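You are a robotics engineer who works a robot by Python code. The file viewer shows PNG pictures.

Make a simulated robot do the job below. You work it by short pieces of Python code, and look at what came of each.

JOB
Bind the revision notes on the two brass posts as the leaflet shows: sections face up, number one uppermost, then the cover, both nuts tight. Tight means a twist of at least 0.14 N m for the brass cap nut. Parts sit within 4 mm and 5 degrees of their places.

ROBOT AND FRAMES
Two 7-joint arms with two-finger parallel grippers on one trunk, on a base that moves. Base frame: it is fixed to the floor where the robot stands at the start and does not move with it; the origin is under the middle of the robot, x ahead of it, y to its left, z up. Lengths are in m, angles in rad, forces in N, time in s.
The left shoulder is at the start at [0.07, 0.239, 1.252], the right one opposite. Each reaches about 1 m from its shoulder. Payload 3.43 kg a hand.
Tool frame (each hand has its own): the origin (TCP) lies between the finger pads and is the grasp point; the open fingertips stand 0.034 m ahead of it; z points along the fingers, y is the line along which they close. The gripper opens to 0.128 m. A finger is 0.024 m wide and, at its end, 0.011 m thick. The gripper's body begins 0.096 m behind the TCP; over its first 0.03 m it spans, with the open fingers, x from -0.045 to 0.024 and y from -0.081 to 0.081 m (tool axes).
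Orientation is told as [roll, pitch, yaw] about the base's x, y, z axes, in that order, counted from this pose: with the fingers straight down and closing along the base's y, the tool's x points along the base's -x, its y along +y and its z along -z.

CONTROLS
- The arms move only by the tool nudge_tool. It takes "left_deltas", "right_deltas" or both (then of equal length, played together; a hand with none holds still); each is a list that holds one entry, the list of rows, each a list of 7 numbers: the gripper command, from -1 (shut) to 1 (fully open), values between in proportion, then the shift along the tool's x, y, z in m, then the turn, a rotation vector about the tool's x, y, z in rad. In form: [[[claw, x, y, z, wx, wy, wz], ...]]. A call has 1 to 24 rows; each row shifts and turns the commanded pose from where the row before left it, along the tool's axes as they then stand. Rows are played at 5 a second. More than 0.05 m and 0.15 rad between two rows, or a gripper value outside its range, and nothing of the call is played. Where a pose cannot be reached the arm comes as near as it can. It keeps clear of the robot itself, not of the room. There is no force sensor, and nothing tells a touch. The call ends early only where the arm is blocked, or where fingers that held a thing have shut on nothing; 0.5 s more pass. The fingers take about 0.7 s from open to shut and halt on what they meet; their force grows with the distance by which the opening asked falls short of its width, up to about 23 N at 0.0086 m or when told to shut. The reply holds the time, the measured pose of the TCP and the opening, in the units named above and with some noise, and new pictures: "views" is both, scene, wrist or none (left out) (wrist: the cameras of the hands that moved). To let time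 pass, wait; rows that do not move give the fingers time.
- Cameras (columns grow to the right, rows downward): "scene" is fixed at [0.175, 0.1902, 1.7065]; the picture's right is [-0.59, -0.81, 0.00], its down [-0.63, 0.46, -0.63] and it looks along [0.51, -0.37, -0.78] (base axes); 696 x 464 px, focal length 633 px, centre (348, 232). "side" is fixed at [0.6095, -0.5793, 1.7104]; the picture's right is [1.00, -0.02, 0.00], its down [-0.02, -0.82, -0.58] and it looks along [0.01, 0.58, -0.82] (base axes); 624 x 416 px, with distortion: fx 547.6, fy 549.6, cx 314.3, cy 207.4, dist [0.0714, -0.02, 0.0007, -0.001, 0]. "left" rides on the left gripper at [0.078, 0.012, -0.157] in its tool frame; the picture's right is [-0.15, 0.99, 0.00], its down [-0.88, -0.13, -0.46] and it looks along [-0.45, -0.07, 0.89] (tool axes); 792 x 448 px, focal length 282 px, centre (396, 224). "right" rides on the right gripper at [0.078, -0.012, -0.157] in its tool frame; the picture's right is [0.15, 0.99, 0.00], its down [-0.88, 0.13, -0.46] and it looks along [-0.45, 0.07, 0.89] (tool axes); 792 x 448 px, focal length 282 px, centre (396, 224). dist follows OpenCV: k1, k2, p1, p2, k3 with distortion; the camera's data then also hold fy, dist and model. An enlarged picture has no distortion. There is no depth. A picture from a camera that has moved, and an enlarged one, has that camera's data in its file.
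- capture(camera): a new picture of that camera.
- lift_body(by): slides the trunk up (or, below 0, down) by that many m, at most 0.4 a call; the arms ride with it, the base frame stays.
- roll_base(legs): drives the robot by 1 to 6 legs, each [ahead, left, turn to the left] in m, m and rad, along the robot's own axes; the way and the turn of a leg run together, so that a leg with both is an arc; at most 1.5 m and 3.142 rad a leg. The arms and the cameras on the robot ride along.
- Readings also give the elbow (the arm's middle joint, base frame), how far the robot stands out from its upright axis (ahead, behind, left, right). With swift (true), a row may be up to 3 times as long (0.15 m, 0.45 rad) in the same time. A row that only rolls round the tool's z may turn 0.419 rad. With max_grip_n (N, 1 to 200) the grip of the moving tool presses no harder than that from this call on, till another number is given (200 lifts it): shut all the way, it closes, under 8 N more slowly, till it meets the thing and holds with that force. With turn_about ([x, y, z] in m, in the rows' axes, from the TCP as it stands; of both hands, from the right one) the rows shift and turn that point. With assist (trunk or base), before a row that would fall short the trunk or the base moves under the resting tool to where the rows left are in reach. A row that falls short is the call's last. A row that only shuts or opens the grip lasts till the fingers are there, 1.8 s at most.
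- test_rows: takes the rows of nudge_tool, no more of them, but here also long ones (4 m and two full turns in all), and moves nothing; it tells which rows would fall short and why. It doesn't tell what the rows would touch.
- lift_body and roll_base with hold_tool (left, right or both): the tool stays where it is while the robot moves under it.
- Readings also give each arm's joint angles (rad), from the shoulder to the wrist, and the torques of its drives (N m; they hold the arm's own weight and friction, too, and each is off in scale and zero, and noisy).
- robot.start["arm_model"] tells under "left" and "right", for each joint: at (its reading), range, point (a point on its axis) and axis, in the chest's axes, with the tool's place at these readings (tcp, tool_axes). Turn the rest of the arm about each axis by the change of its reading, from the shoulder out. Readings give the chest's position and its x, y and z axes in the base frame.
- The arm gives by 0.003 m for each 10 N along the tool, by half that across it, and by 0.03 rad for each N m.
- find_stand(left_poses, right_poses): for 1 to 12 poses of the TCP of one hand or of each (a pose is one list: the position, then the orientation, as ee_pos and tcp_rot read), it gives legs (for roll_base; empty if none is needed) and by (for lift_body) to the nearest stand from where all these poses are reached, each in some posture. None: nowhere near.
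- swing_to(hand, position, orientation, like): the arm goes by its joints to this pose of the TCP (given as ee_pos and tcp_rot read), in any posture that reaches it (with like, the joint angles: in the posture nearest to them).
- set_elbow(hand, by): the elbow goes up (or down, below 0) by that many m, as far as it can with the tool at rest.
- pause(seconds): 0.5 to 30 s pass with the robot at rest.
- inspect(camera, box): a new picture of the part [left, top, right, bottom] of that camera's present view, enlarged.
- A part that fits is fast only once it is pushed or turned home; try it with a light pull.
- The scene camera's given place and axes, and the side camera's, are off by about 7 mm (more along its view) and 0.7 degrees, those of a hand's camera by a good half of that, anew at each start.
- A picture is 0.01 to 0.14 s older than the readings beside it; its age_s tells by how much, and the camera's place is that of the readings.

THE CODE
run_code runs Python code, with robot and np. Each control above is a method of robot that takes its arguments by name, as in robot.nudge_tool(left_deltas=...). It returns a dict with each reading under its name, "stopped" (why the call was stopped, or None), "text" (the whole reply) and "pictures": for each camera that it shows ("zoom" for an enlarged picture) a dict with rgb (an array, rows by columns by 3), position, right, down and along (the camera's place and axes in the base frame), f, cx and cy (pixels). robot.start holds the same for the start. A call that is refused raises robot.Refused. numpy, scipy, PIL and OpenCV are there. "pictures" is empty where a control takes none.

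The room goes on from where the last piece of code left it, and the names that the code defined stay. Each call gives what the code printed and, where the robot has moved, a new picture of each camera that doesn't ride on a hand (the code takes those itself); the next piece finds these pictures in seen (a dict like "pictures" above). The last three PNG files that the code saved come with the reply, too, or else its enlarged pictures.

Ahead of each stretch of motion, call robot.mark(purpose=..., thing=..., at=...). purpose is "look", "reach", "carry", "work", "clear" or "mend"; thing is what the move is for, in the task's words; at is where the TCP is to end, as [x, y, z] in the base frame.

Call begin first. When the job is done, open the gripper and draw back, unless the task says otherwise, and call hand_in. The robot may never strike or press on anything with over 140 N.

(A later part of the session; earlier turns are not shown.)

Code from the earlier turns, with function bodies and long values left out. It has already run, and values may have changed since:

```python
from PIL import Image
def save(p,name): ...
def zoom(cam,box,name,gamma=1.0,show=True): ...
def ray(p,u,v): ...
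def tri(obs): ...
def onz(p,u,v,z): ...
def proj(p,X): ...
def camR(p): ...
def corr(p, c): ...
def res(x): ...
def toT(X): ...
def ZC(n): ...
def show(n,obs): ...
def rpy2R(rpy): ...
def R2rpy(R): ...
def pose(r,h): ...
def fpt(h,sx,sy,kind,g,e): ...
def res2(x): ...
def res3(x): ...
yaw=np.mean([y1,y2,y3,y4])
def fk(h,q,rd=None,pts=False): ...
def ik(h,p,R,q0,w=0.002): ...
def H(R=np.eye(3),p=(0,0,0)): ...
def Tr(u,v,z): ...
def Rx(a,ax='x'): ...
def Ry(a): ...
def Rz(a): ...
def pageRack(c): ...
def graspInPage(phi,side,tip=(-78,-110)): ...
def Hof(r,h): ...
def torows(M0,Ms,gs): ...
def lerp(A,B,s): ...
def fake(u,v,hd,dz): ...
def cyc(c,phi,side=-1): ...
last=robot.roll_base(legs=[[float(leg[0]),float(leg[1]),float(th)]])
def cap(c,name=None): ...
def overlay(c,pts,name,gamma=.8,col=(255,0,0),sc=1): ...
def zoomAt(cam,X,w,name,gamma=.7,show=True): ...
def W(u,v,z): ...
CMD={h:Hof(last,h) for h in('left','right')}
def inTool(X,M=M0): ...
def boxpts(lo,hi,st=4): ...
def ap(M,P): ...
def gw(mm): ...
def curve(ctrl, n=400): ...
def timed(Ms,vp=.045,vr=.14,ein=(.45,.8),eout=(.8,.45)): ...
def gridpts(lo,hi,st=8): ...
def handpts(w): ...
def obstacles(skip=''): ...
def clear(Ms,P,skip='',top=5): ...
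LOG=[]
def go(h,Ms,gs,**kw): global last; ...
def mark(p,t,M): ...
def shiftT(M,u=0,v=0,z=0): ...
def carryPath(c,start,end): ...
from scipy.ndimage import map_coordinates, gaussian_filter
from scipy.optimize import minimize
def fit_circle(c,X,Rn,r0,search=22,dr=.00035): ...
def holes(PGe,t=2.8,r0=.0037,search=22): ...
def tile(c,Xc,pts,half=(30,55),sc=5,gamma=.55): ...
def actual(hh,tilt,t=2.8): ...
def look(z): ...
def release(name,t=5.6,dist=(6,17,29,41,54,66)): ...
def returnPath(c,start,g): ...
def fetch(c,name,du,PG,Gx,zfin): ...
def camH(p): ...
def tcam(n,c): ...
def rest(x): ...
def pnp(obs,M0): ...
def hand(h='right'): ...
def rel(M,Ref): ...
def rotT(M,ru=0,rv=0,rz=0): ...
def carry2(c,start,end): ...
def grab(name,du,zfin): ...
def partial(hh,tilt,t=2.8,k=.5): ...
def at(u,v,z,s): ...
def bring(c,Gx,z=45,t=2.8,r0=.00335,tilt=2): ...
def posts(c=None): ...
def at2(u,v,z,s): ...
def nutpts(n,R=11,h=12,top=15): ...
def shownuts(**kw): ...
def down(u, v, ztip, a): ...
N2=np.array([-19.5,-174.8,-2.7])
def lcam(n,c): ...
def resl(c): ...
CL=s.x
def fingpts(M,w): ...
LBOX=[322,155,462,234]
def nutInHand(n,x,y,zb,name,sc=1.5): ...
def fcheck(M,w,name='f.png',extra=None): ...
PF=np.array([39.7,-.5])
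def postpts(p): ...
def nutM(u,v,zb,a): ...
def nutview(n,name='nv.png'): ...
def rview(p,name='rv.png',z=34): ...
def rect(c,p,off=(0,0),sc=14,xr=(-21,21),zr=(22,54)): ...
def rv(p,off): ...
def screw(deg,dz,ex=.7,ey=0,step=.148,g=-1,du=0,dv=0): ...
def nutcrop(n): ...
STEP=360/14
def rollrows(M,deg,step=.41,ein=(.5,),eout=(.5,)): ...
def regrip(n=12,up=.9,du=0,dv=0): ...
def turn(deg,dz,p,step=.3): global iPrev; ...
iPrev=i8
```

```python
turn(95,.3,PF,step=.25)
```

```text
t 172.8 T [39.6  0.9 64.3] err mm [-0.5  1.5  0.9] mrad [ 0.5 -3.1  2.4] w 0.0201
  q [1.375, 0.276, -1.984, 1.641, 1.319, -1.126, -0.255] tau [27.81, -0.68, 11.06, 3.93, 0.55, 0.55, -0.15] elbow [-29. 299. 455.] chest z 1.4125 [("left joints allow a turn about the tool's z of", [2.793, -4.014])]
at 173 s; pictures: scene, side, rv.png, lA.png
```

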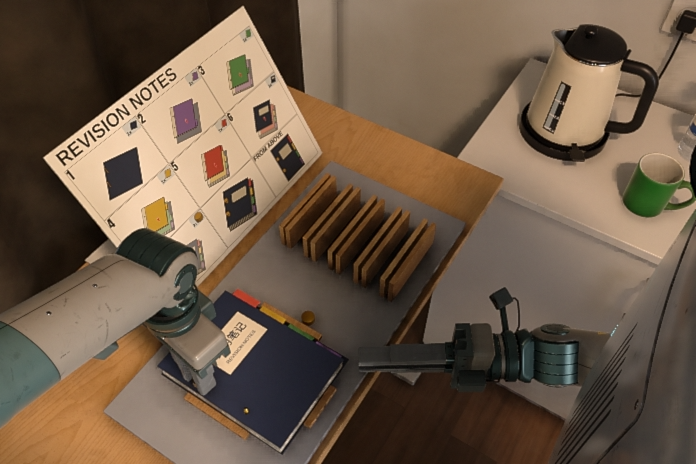

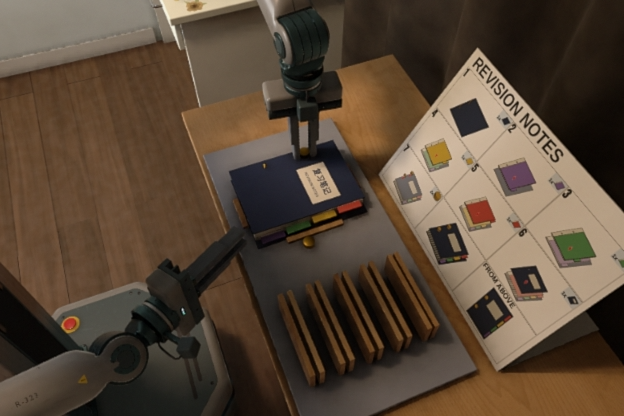

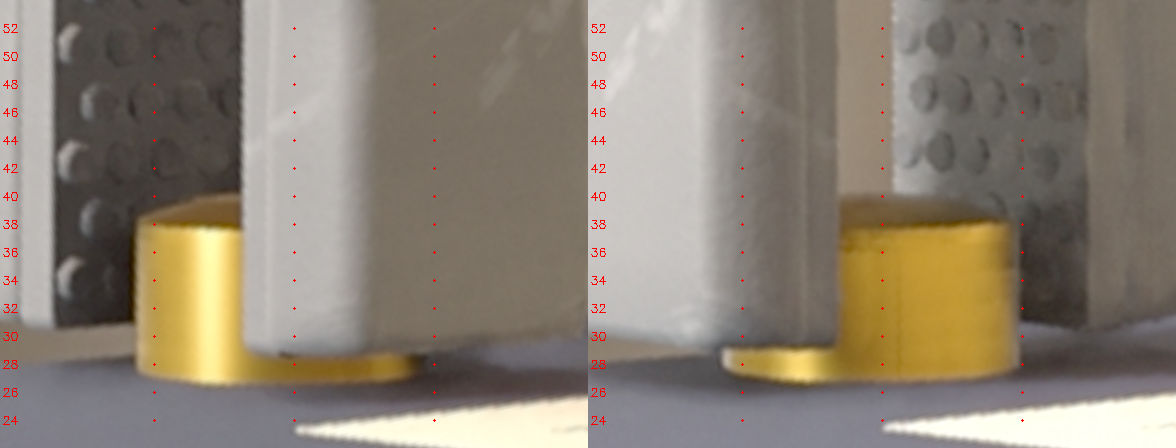

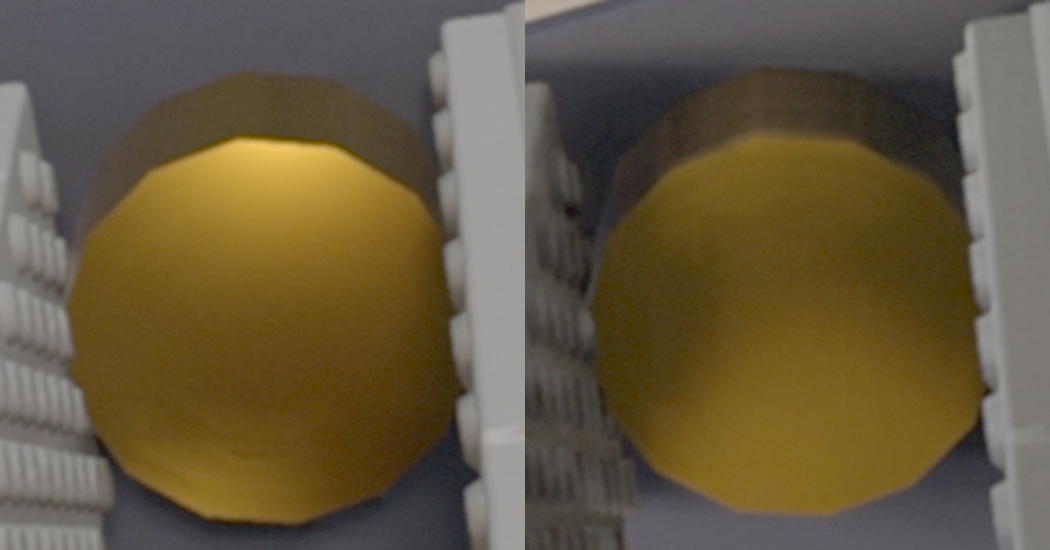

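```python
def phase(n,zr=25.8):
    # phase of the nut's 14-sided top rim in the hand's frame, degrees modulo 360/14
    c=lcam(n,CL);im=gaussian_filter(np.sqrt(c['rgb'].astype(float)),(.8,.8,0));th=np.linspace(0,2*np.pi,336,endpoint=False)
    keep=np.abs(np.sin(th))<.9;th=th[keep]
    def sc(x):
        a=(th-np.radians(x[3]))%(2*np.pi/14)-np.pi/14;r=x[2]*np.cos(np.pi/14)/np.cos(a);v=[]
        for d in(-.15,.15):
            q=proj(c,np.stack([x[0]+(r+d)*np.cos(th),x[1]+(r+d)*np.sin(th),zr+0*th],1)/1000)-.5
            v.append(np.stack([map_coordinates(im[...,k],q.T[::-1],order=1) for k in range(3)],1))
        return -np.mean(np.sqrt(np.linalg.norm(v[0]-v[1],axis=1)))
    x0=min(([a,b,r,0] for a in np.arange(-1.6,1.7,.25) for b in(-.4,-.2,0,.2,.4) for r in(10.2,10.45)),key=sc)
    best=min((minimize(sc,x0[:3]+[p],method='Nelder-Mead',options={'initial_simplex':np.r_[[x0[:3]+[p]],np.array(x0[:3]+[p])+np.diag([.1,.1,.1,3])]}) for p in np.arange(0,25,5)),key=lambda s:s.fun)
    x=best.x;x[3]%=STEP;return x.round(2)
print([phase(n) for n in('n1c','n1d','n1e','na')])
turn(14,0,PF,step=.1);print(phase('na'))
```

```text
[array([-0.45,  0.  , 10.53,  0.94]), array([-0.49, -0.02, 10.62,  0.59]), array([-0.4 , -0.04, 10.53,  0.2 ]), array([-0.09,  0.11, 10.56, 23.81])]
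t 174.1 T [39.5  0.3 64.4] err mm [-0.7  0.9  1. ] mrad [-0.5  1.3  5.7] w 0.0201
  q [1.384, 0.271, -1.998, 1.637, 1.335, -1.114, -0.497] tau [27.95, -0.09, 11.03, 2.78, 0.27, 0.44, -0.23] elbow [-26. 295. 456.] chest z 1.4125 [("left joints allow a turn about the tool's z of", [2.443, -3.665])]
[ 0.62 -0.01 10.44 21.62]
at 174 s; pictures: scene, side, rv.png, lA.png
```

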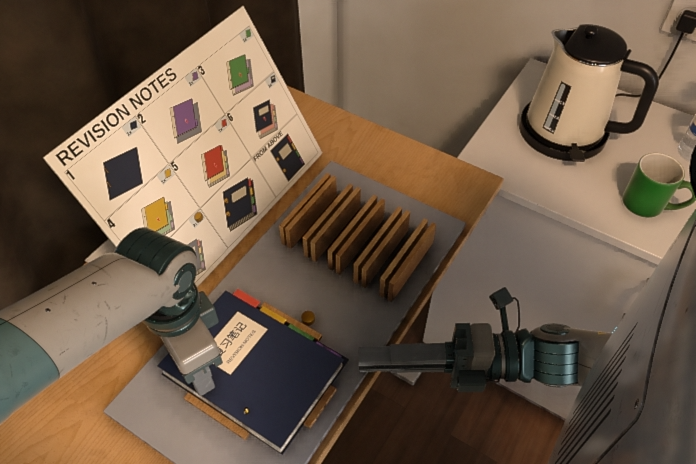

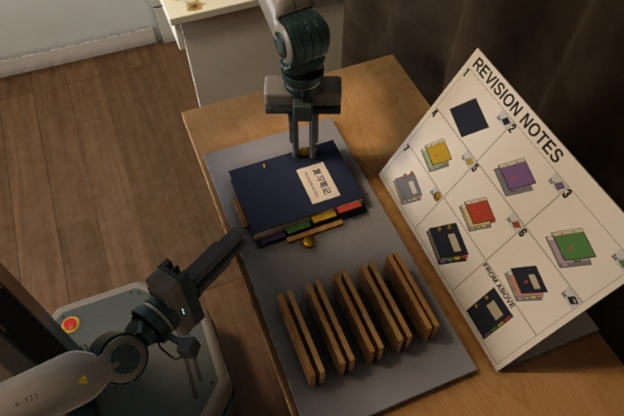

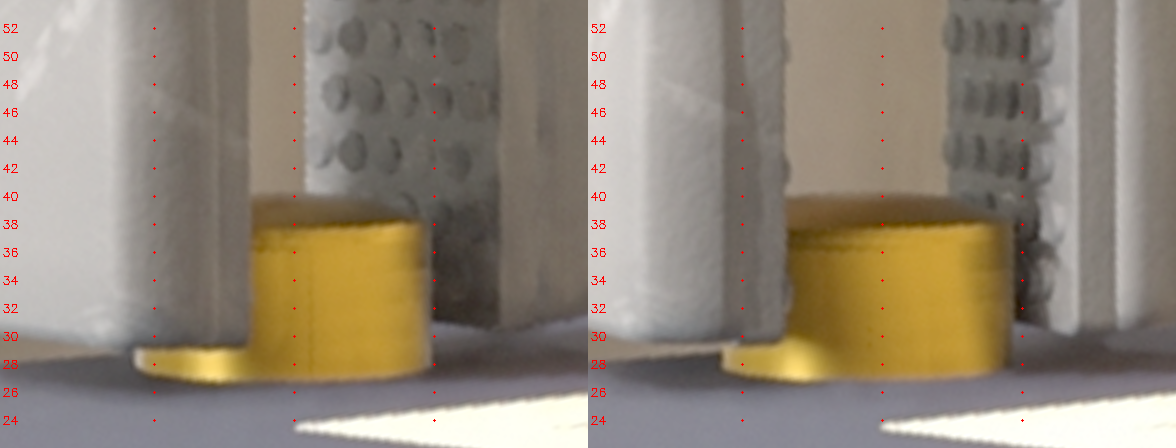

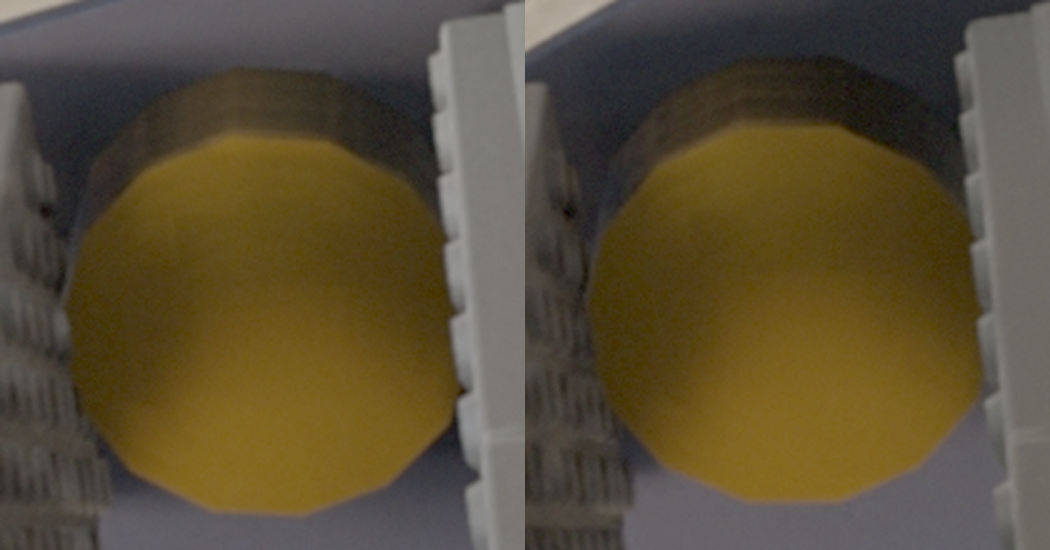

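```python
turn(15,0,PF,step=.1);print(phase('na'))
```

```text
t 175.3 T [38.5 -1.8 64.5] err mm [-1.6 -1.2  1.1] mrad [-3.6  0.2  5.5] w 0.0202
  q [1.403, 0.262, -2.03, 1.639, 1.349, -1.087, -0.749] tau [28.77, 0.16, 9.33, 2.39, 0.21, 0.03, -0.17] elbow [-24. 290. 464.] chest z 1.4127 [("left joints allow a turn about the tool's z of", [2.269, -4.363])]
[ 1.94  0.03 10.42 10.48]
at 175 s; pictures: scene, side, rv.png, lA.png
```

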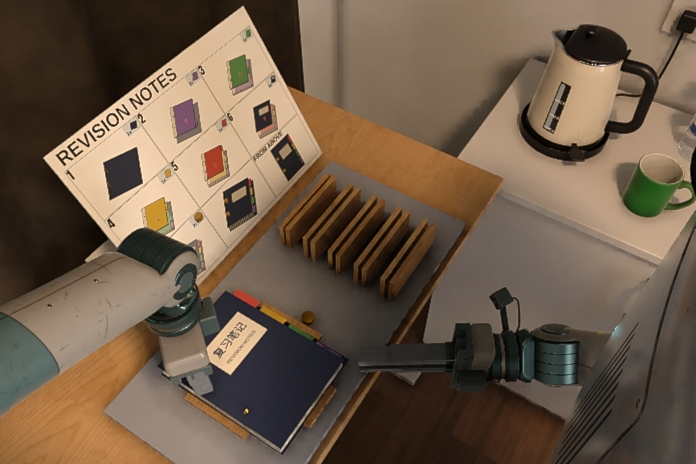

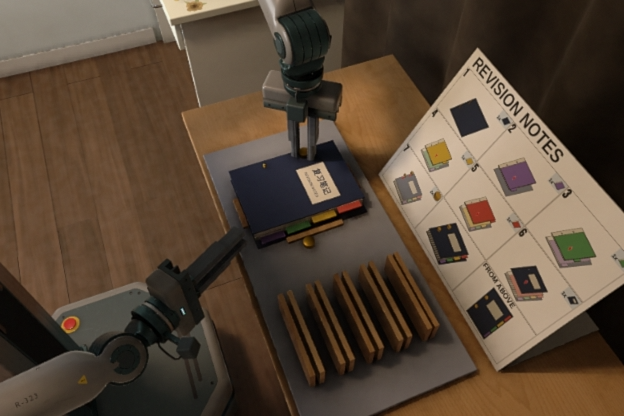

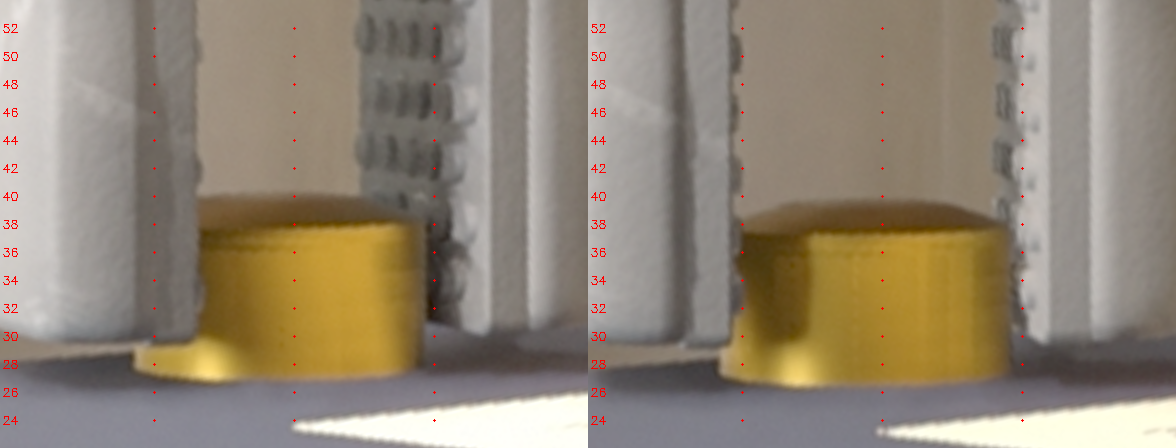

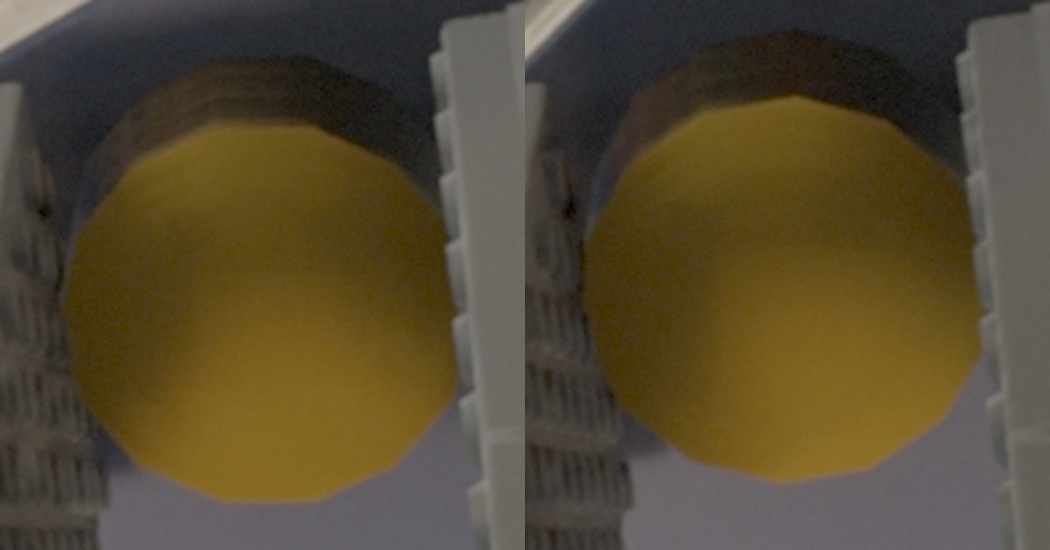

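```python
M=CMD['left']
go('left',[M@Tr(0,-.4,0)@Rz(5),M@Tr(0,-.7,0)@Rz(12)],-1)
zoom('left',LBOX,'na',.6,False);print(phase('na'))
i=rv(PF,(0,0));Image.fromarray(np.concatenate([iPrev,i],1)).save('rv.png');iPrev=i
print('free torque 7',np.mean([r['left_joint torques'][6] for h,_,r in LOG if h=='right']),np.std([r['left_joint torques'][6] for h,_,r in LOG if h=='right']))
```

```text
t 176.3 T [38.3 -1.6 64.9] err mm [-1.2 -1.3  1.5] mrad [-2.3 -1.9  5. ] w 0.0199
  q [1.412, 0.26, -2.04, 1.642, 1.353, -1.077, -0.953] tau [27.83, 1.6, 8.83, 2.98, 0.47, -0.34, -0.2] elbow [-23. 292. 465.] chest z 1.4127 [("left joints allow a turn about the tool's z of", [2.094, -4.712])]
[ 2.07  0.07 10.39 24.77]
free torque 7 -0.06408163265306123 0.021277406561597333
at 176 s; pictures: scene, side, rv.png
```

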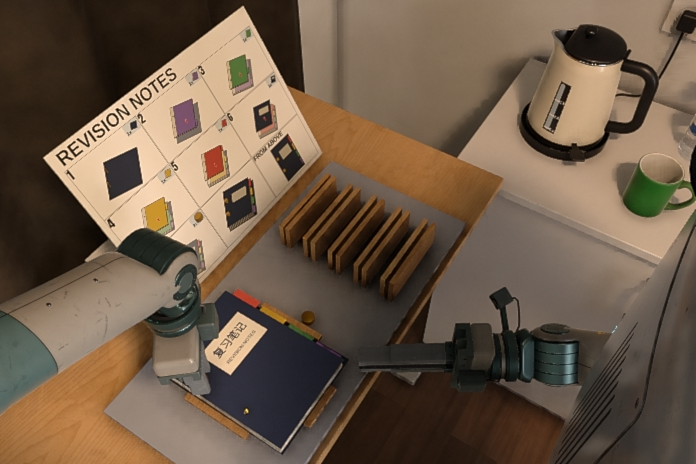

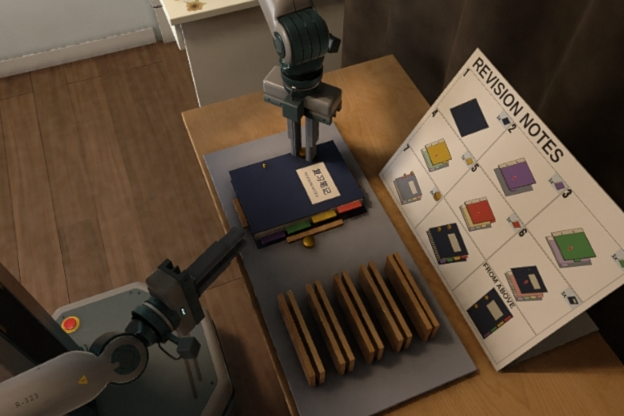

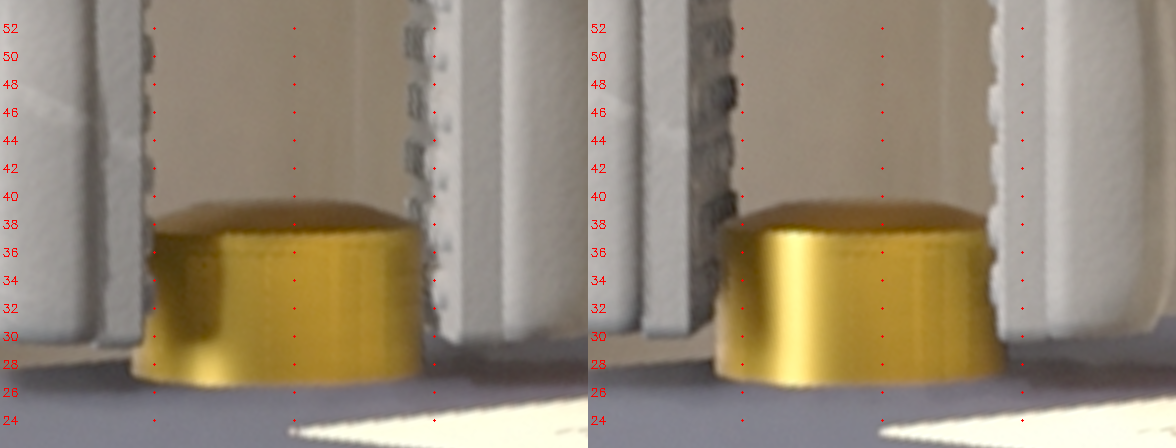

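```python
for i in range(2):
    r=robot.pause(seconds=.5);print(r['time_s'],r['left_joint torques'],r['left_joint angles'][6],r['left_tcp_rot'])
zoom('left',LBOX,'na',.6,False);print(phase('na'))
```

```text
176.8 [27.84, 1.04, 8.99, 2.76, 0.44, -0.33, -0.15] -0.955 [0.003, 0.0, -2.066]
177.3 [27.51, 0.92, 8.91, 2.53, 0.46, -0.36, -0.17] -0.955 [0.005, -0.003, -2.066]
[ 2.08  0.08 10.39 24.82]
at 177 s; pictures: scene, side, 578_zoom.png
```

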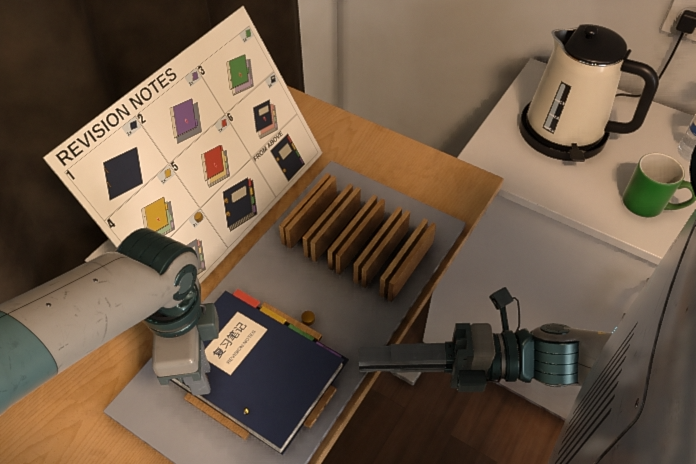

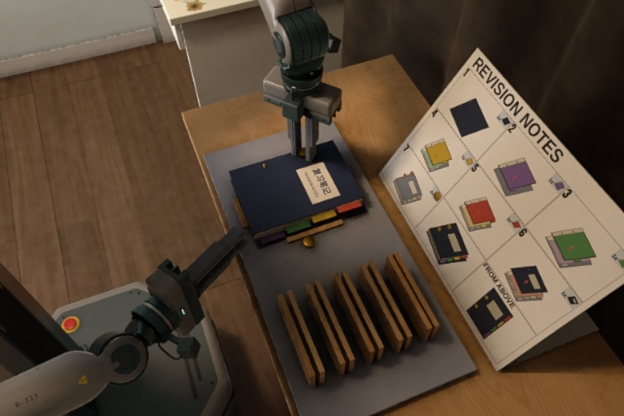

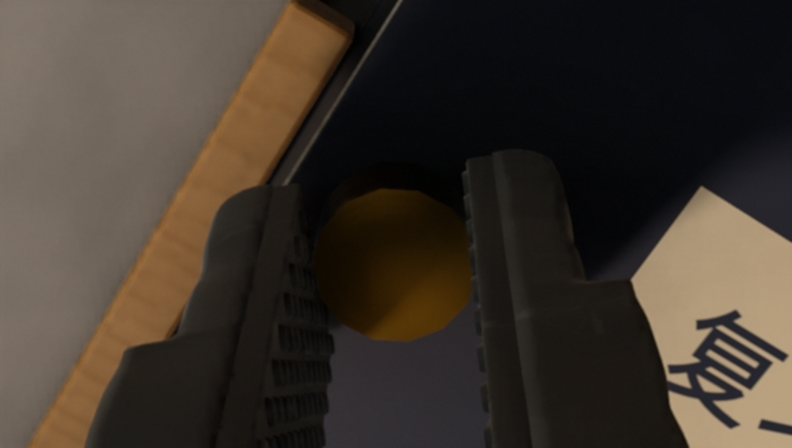

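```python
M=CMD['left']
go('left',[M@Rz(.25),M@Rz(.5)],-1)
zoom('left',LBOX,'na',.6,False);print(phase('na'))
Image.fromarray(nutcrop('na')).save('lA.png')
```

```text
t 177.8 T [38.3 -1.4 65. ] err mm [-1.3 -1.2  1.6] mrad [-5.1 -1.7  4.7] w 0.0199
  q [1.412, 0.26, -2.04, 1.642, 1.353, -1.077, -0.96] tau [28.18, -0.15, 9.33, 2.43, 0.34, -0.04, -0.19] elbow [-20. 289. 469.] chest z 1.4127 [("left joints allow a turn about the tool's z of", [1.92, -4.712])]
[ 2.11  0.07 10.39 24.33]
at 178 s; pictures: scene, side, lA.png
```

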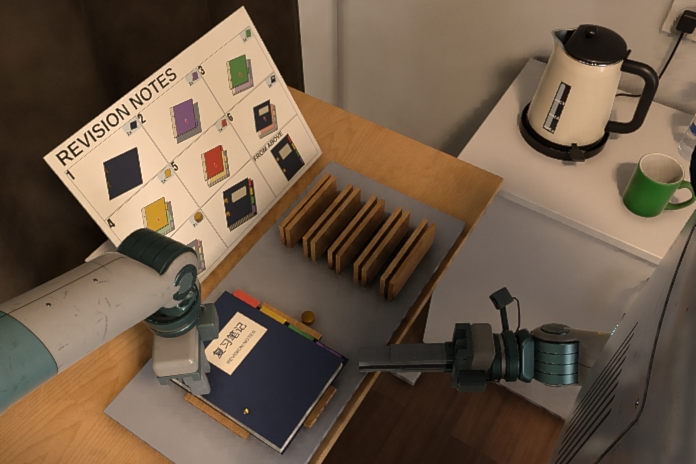

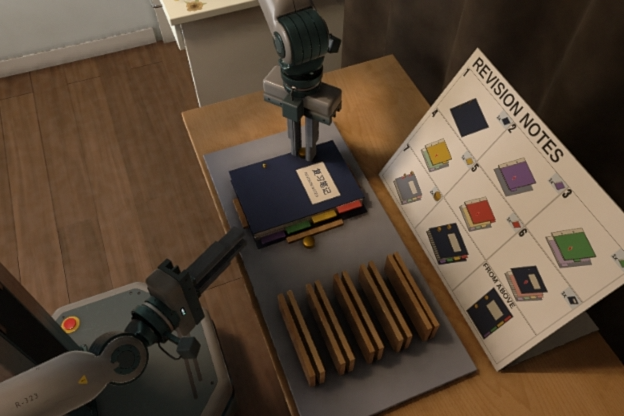

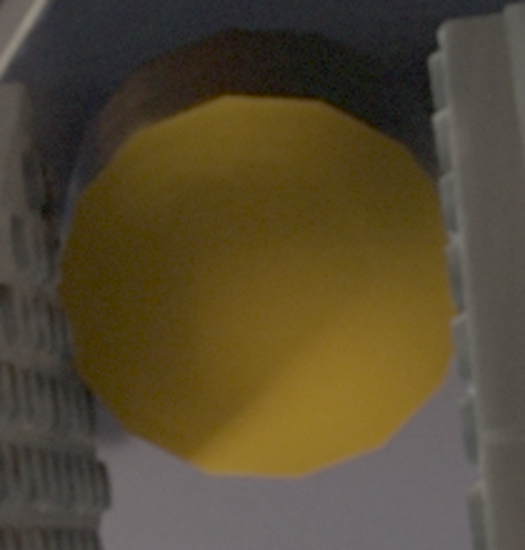

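```python
import io,contextlib
def tiny(d):
    with contextlib.redirect_stdout(io.StringIO()): go('left',[CMD['left']@Rz(d)],-1)
    zoom('left',LBOX,'na',.6,False);print(last['time_s'],'tau7 net',round(-(last['left_joint torques'][6]+.064),3),'q7',last['left_joint angles'][6],'w',last['left_width'],phase('na'))
for i in range(4): tiny(.1)
Image.fromarray(nutcrop('na')).save('lA.png')
```

```text
178.0 tau7 net 0.106 q7 -0.962 w 0.0198 [ 2.11  0.07 10.39 24.44]
178.4 tau7 net 0.116 q7 -0.965 w 0.0198 [ 2.15  0.07 10.39 24.01]
178.7 tau7 net 0.136 q7 -0.967 w 0.0198 [ 2.17  0.08 10.39 24.17]
179.0 tau7 net 0.116 q7 -0.967 w 0.0198 [ 2.17  0.07 10.4  23.95]
at 179 s; pictures: scene, side, lA.png
```

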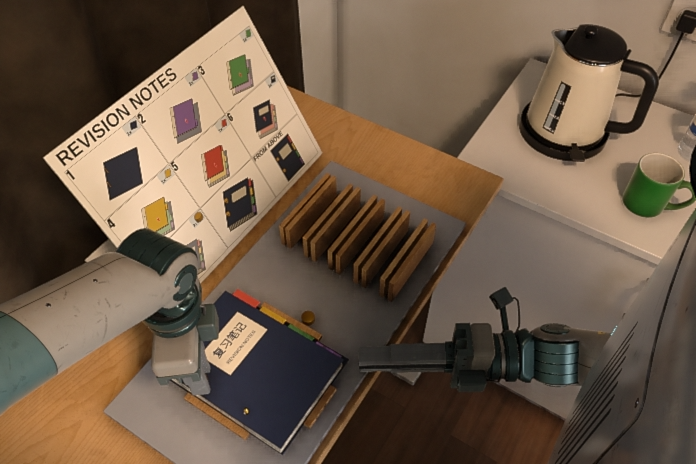

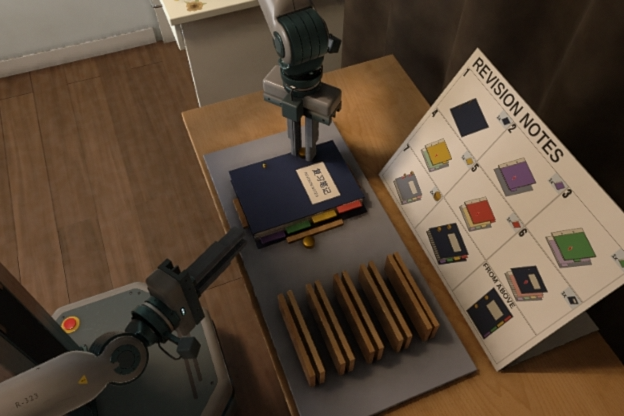

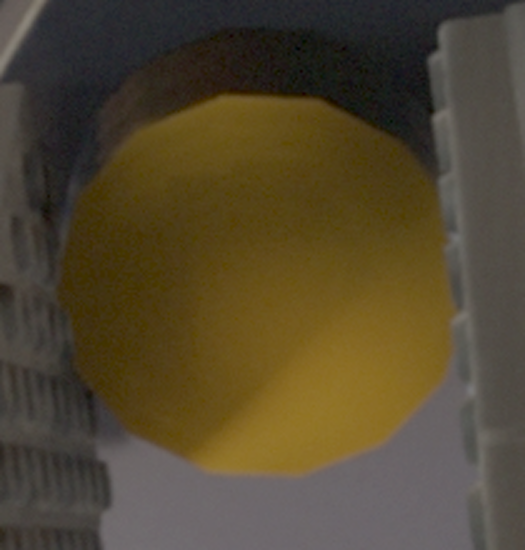

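```python
for i in range(3):
    tiny(2.0)
    if -(last['left_joint torques'][6]+.064)>.21: break
Image.fromarray(nutcrop('na')).save('lA.png')
```

```text
180.0 tau7 net 0.096 q7 -1.009 w 0.0198 [ 2.35  0.08 10.39 21.72]
180.6 tau7 net 0.096 q7 -1.04 w 0.0199 [ 2.63  0.05 10.38 20.61]
181.2 tau7 net 0.096 q7 -1.075 w 0.0199 [ 2.43  0.04 10.4  18.35]
at 181 s; pictures: scene, side, lA.png
```

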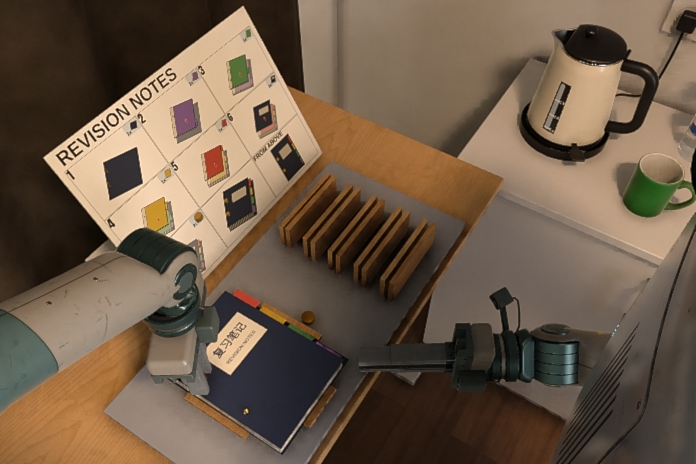

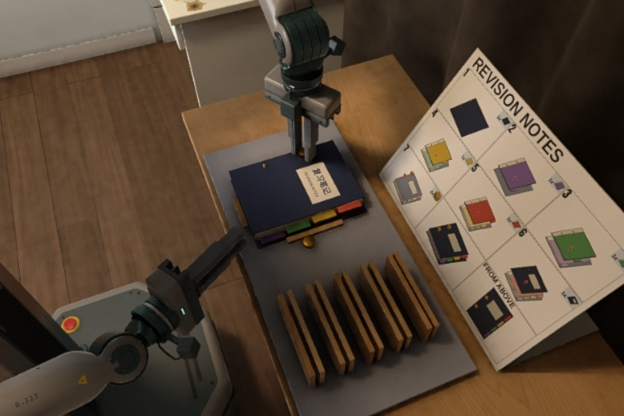

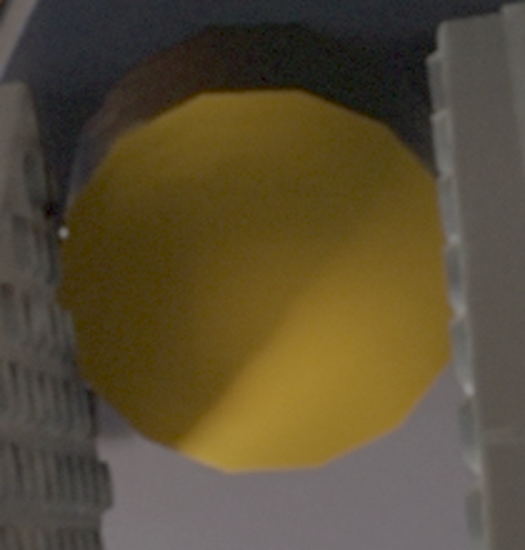

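```python
def reseat(x=0,y=0,z=0):
    M=CMD['left']@Tr(x,y,z)
    go('left',[M,M,M],[gw(28),gw(28),-1]);zoom('left',LBOX,'na',.6,False);print(phase('na'))
def twist(n,step=.415):
    p0=phase('na');M=CMD['left'];y0=last['left_tcp_rot'][2]
    go('left',[M@Rz(np.degrees(step)*(i+1)) for i in range(n)],-1)
    zoom('left',LBOX,'na',.6,False);p1=phase('na');d=np.degrees(step)*n
    print(p1,'hand turned',round(d,1),'nut followed (mod 25.7)',round((d+p1[3]-p0[3]+3)%STEP-3,1))
reseat(0,.3,0)
twist(2)
i=rv(PF,(0,0));Image.fromarray(np.concatenate([iPrev,i],1)).save('rv.png');iPrev=i
```

```text
t 182.4 T [38.4  0.6 63.7] err mm [-1.3  1.   0.3] mrad [ 2.7 -4.2 -1.6] w 0.0199
  q [1.415, 0.255, -2.049, 1.641, 1.353, -1.075, -1.077] tau [27.29, 0.44, 8.47, 2.44, 0.16, -0.13, 0.0] elbow [-23. 287. 470.] chest z 1.4127 [("left joints allow a turn about the tool's z of", [1.92, -4.712])]
[ 1.34 -0.02 10.48 18.11]
t 183.6 T [37.9  0.6 63.6] err mm [-1.9  1.   0.2] mrad [ 2.2 -3.6 -0.6] w 0.02
  q [1.459, 0.232, -2.119, 1.641, 1.391, -1.014, -1.892] tau [26.95, -0.02, 8.44, 2.21, 0.27, 0.11, -0.05] elbow [-21. 282. 486.] chest z 1.4126 [("left joints allow a turn about the tool's z of", [1.047, -5.061])]
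[ 1.01 -0.02 10.59  5.88] hand turned 47.6 nut followed (mod 25.7) 9.6
at 184 s; pictures: scene, side, rv.png
```

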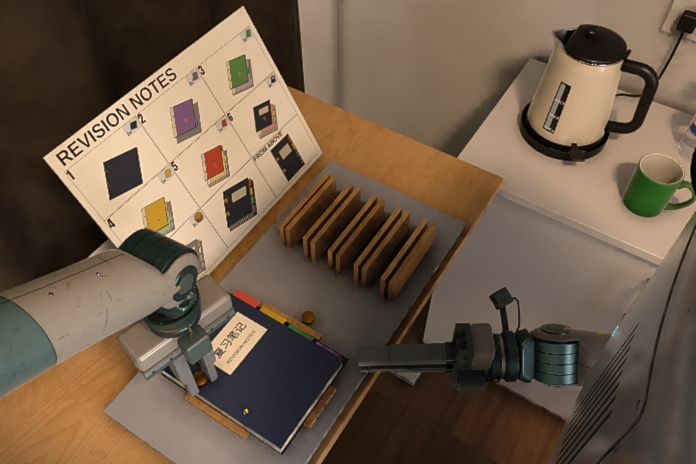

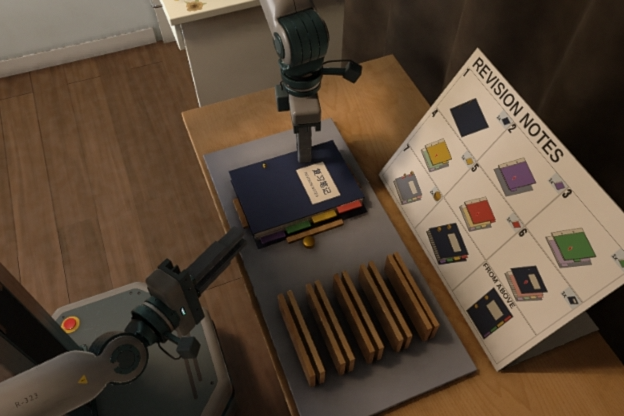

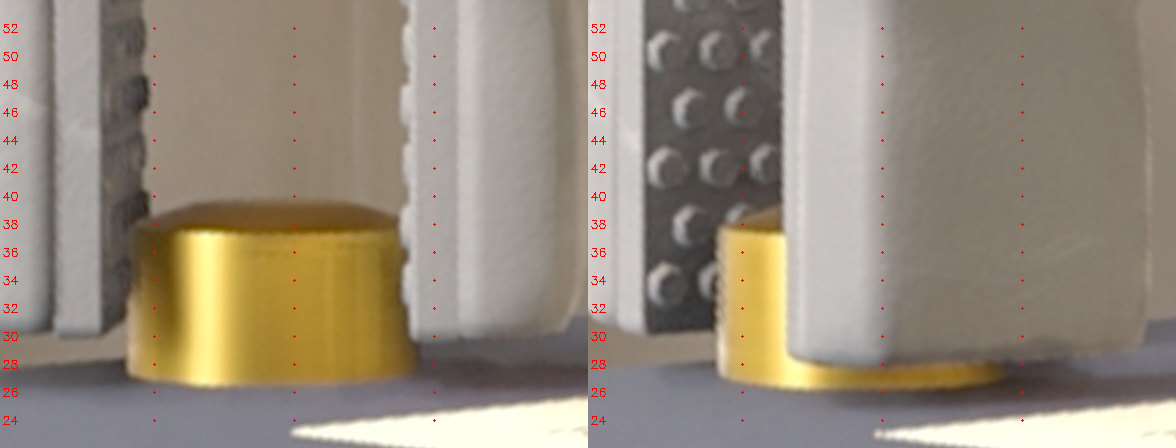

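```python
def twist(steps):
    p0=phase('na');M=CMD['left'];cum=np.degrees(np.cumsum(steps))
    go('left',[M@Rz(a) for a in cum],-1)
    zoom('left',LBOX,'na',.6,False);p1=phase('na');d=cum[-1]
    print(p1,'hand turned',round(d,1),'nut followed (mod 25.7)',round((d+p1[3]-p0[3]+3)%STEP-3,1),'tau7 net',round(-(last['left_joint torques'][6]+.064),3))
twist([.415,.415,.06,.03,.015])
i=rv(PF,(0,0));Image.fromarray(np.concatenate([iPrev,i],1)).save('rv.png');iPrev=i
```

```text
t 185.0 T [40.7  1.  64.5] err mm [1.  1.4 1.1] mrad [ 3.2 -5.2  8.2] w 0.0197
  q [1.492, 0.211, -2.169, 1.641, 1.421, -0.969, -2.812] tau [28.72, -0.25, 9.74, 2.24, 0.29, 0.36, -0.19] elbow [-13. 270. 498.] chest z 1.4124 [("left joints allow a turn about the tool's z of", [0.175, -6.283])]
[ 0.45 -0.01 10.54  3.92] hand turned 53.6 nut followed (mod 25.7) 0.2 tau7 net 0.126
at 185 s; pictures: scene, side, rv.png
```

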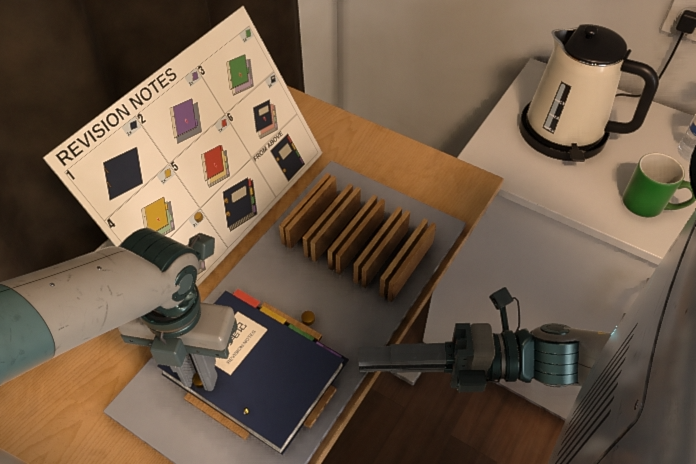

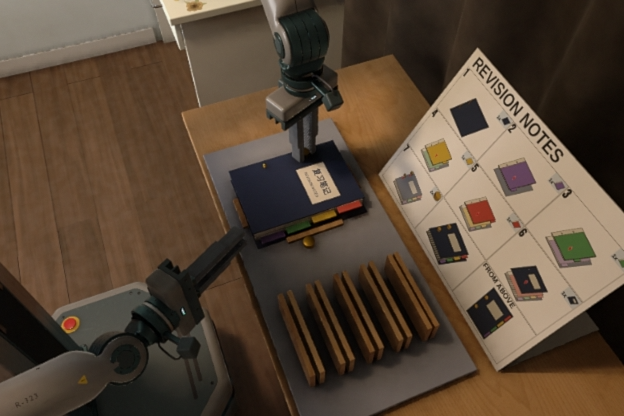

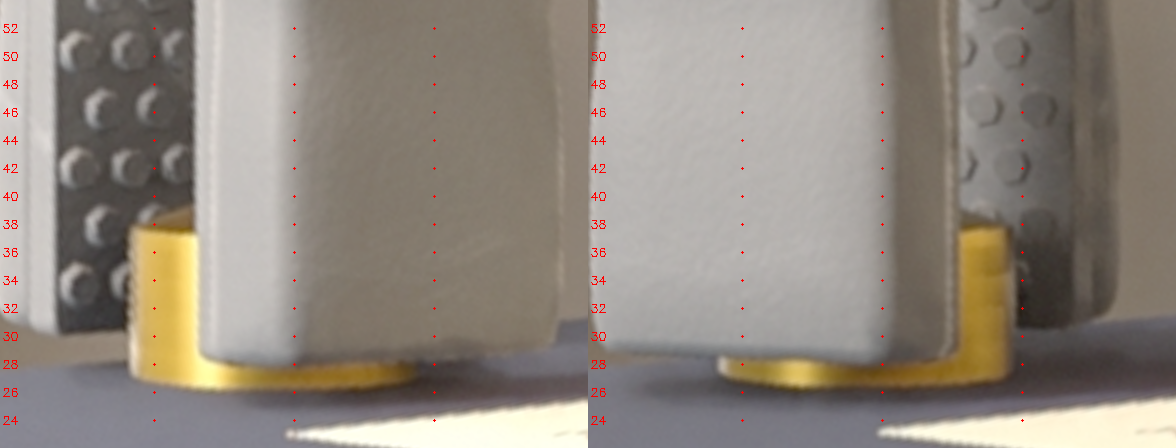

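```python
def yawT(M): return np.degrees(R2rpy(M[:3,:3])[2]-yaw)
M0_=CMD['left'];print(yawT(M0_),toT(M0_[:3,3]));nut1_final=(yawT(Hof(last,'left')),phase('na'));C1=M0_
tgt=down(N2[0],N2[1]-1.0,7.5,-90)
def at3(u,v,z,s): return H(lerp(M0_,tgt,s)[:3,:3],W(u,v,z+34.3))
cv_=curve([M0_,at3(40,0,62,.17),at3(10,-90,75,.5),at3(N2[0],N2[1]-3,62,.97),tgt]);p_=timed(cv_,vr=.147,eout=(.7,.45,.25,.1))
print(len(p_),[(toT(M[:3,3]).round(),round(yawT(M))) for M in p_[-7:]])
t=robot.test_rows(left_deltas=[torows(M0_,p_[:24],[0]*30)])['text'];print(t);assert 'every row' in t
mark('reach','second nut',down(N2[0],N2[1],-.5,-90))
go('left',[M0_]+p_,gw(34))
zoom('left',LBOX,'lA',.6,False);nutInHand('lA',0,0,45.3,'lA')
fcheck(Hof(last,'left'),34)
```

```text
112.25866344512382 [39.7 -0.5 63.4]
23 [(array([ -10., -151.,   98.]), -117), (array([ -13., -160.,   92.]), -109), (array([ -16., -168.,   82.]), -101), (array([ -18., -173.,   70.]), -96), (array([ -19., -175.,   57.]), -92), (array([ -20., -176.,   46.]), -90), (array([ -20., -176.,   42.]), -90)]
every row is in reach
t 190.6 T [ -20.1 -175.6   42.8] err mm [-0.6  0.2  1. ] mrad [ 4.   1.  -0.7] w 0.0334
  q [1.306, -0.115, -2.002, 1.408, 1.354, -1.148, 0.059] tau [25.28, -2.7, 8.62, 1.62, -0.02, 0.15, -0.07] elbow [-33. 129. 425.] chest z 1.4122 [("left joints allow a turn about the tool's z of", [2.967, -3.491])]
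at 191 s; pictures: scene, side, lA.png, f.png
```

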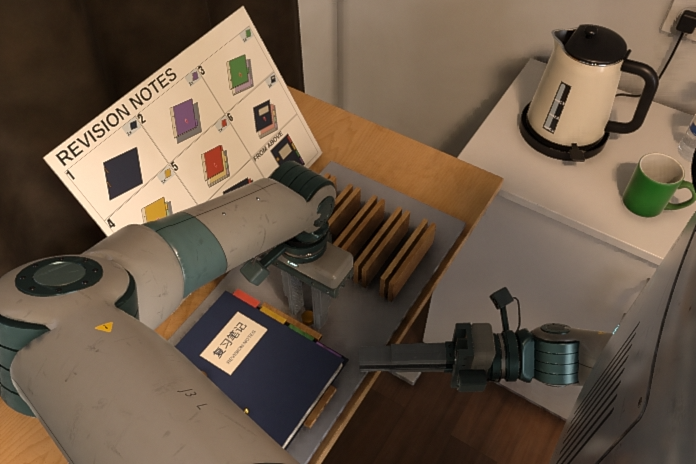

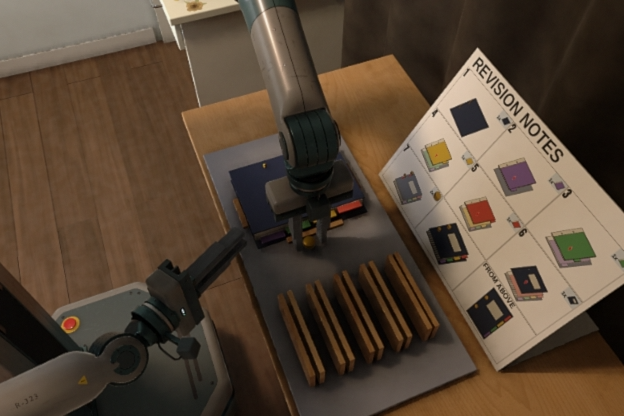

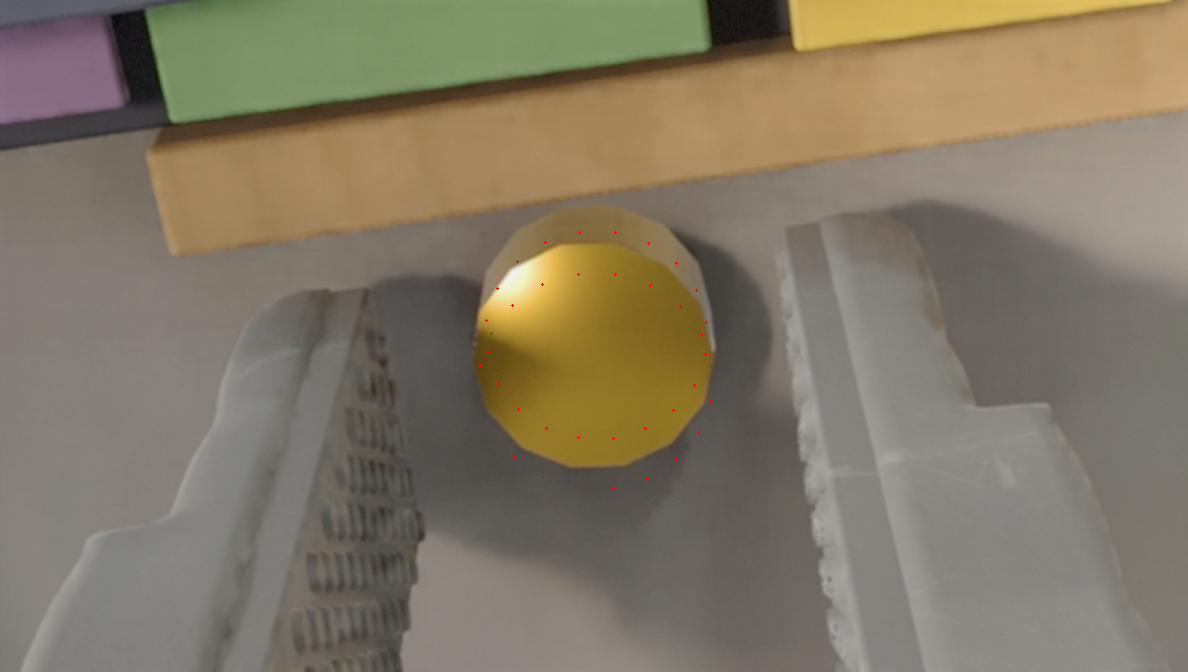

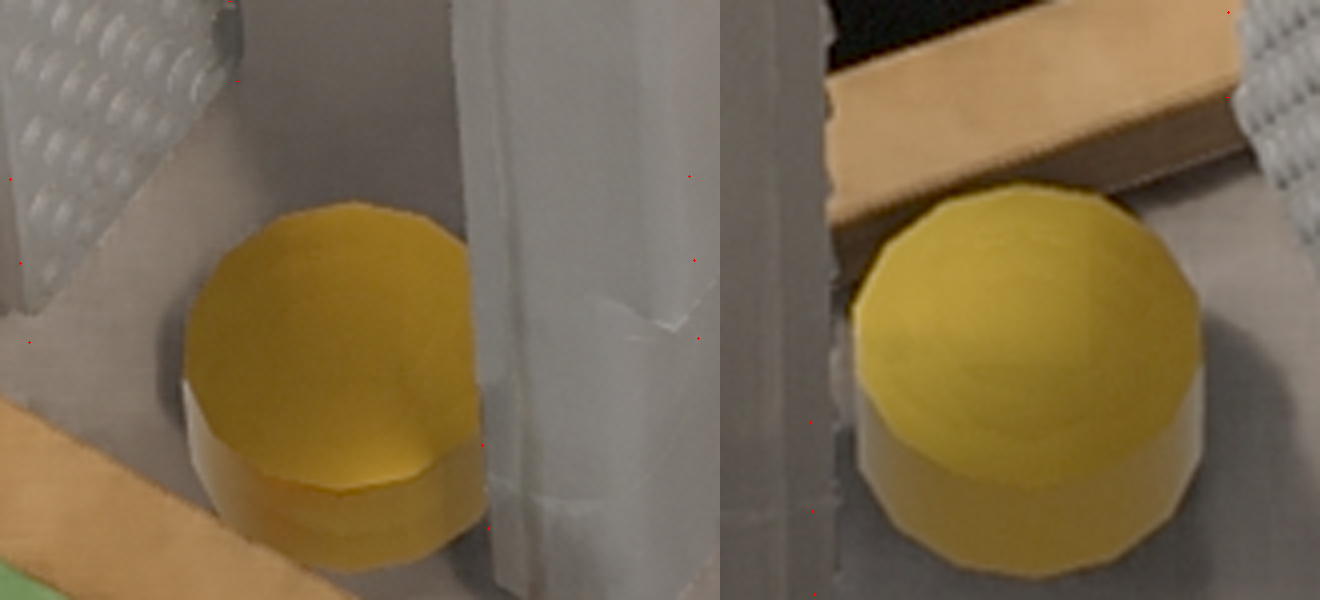

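```python
M=CMD['left']
go('left',[shiftT(M,.2,.7,-6),shiftT(M,.2,1.1,-9.8)],[gw(31),gw(27)])
zoom('left',LBOX,'lA',.6,False);nutInHand('lA',0,0,36.8,'lA',1);print(phase('lA'))
c=zoomAt('right',W(N2[0],N2[1],3),260,'rA',show=False);Image.fromarray(rect(c,N2,zr=(-10,22),xr=(-30,30))).save('rv.png')
```

```text
t 191.4 T [ -19.6 -174.8   33.4] err mm [-0.3 -0.1  1.4] mrad [ 5.   3.  -0.7] w 0.0264
  q [1.29, -0.12, -2.007, 1.389, 1.347, -1.141, 0.052] tau [25.11, -2.92, 8.71, 1.87, 0.01, 0.14, -0.12] elbow [-35. 128. 415.] chest z 1.4122 [("left joints allow a turn about the tool's z of", [2.967, -3.491])]
[ 1.61  0.17 10.64 19.24]
at 191 s; pictures: scene, side, lA.png, rv.png
```

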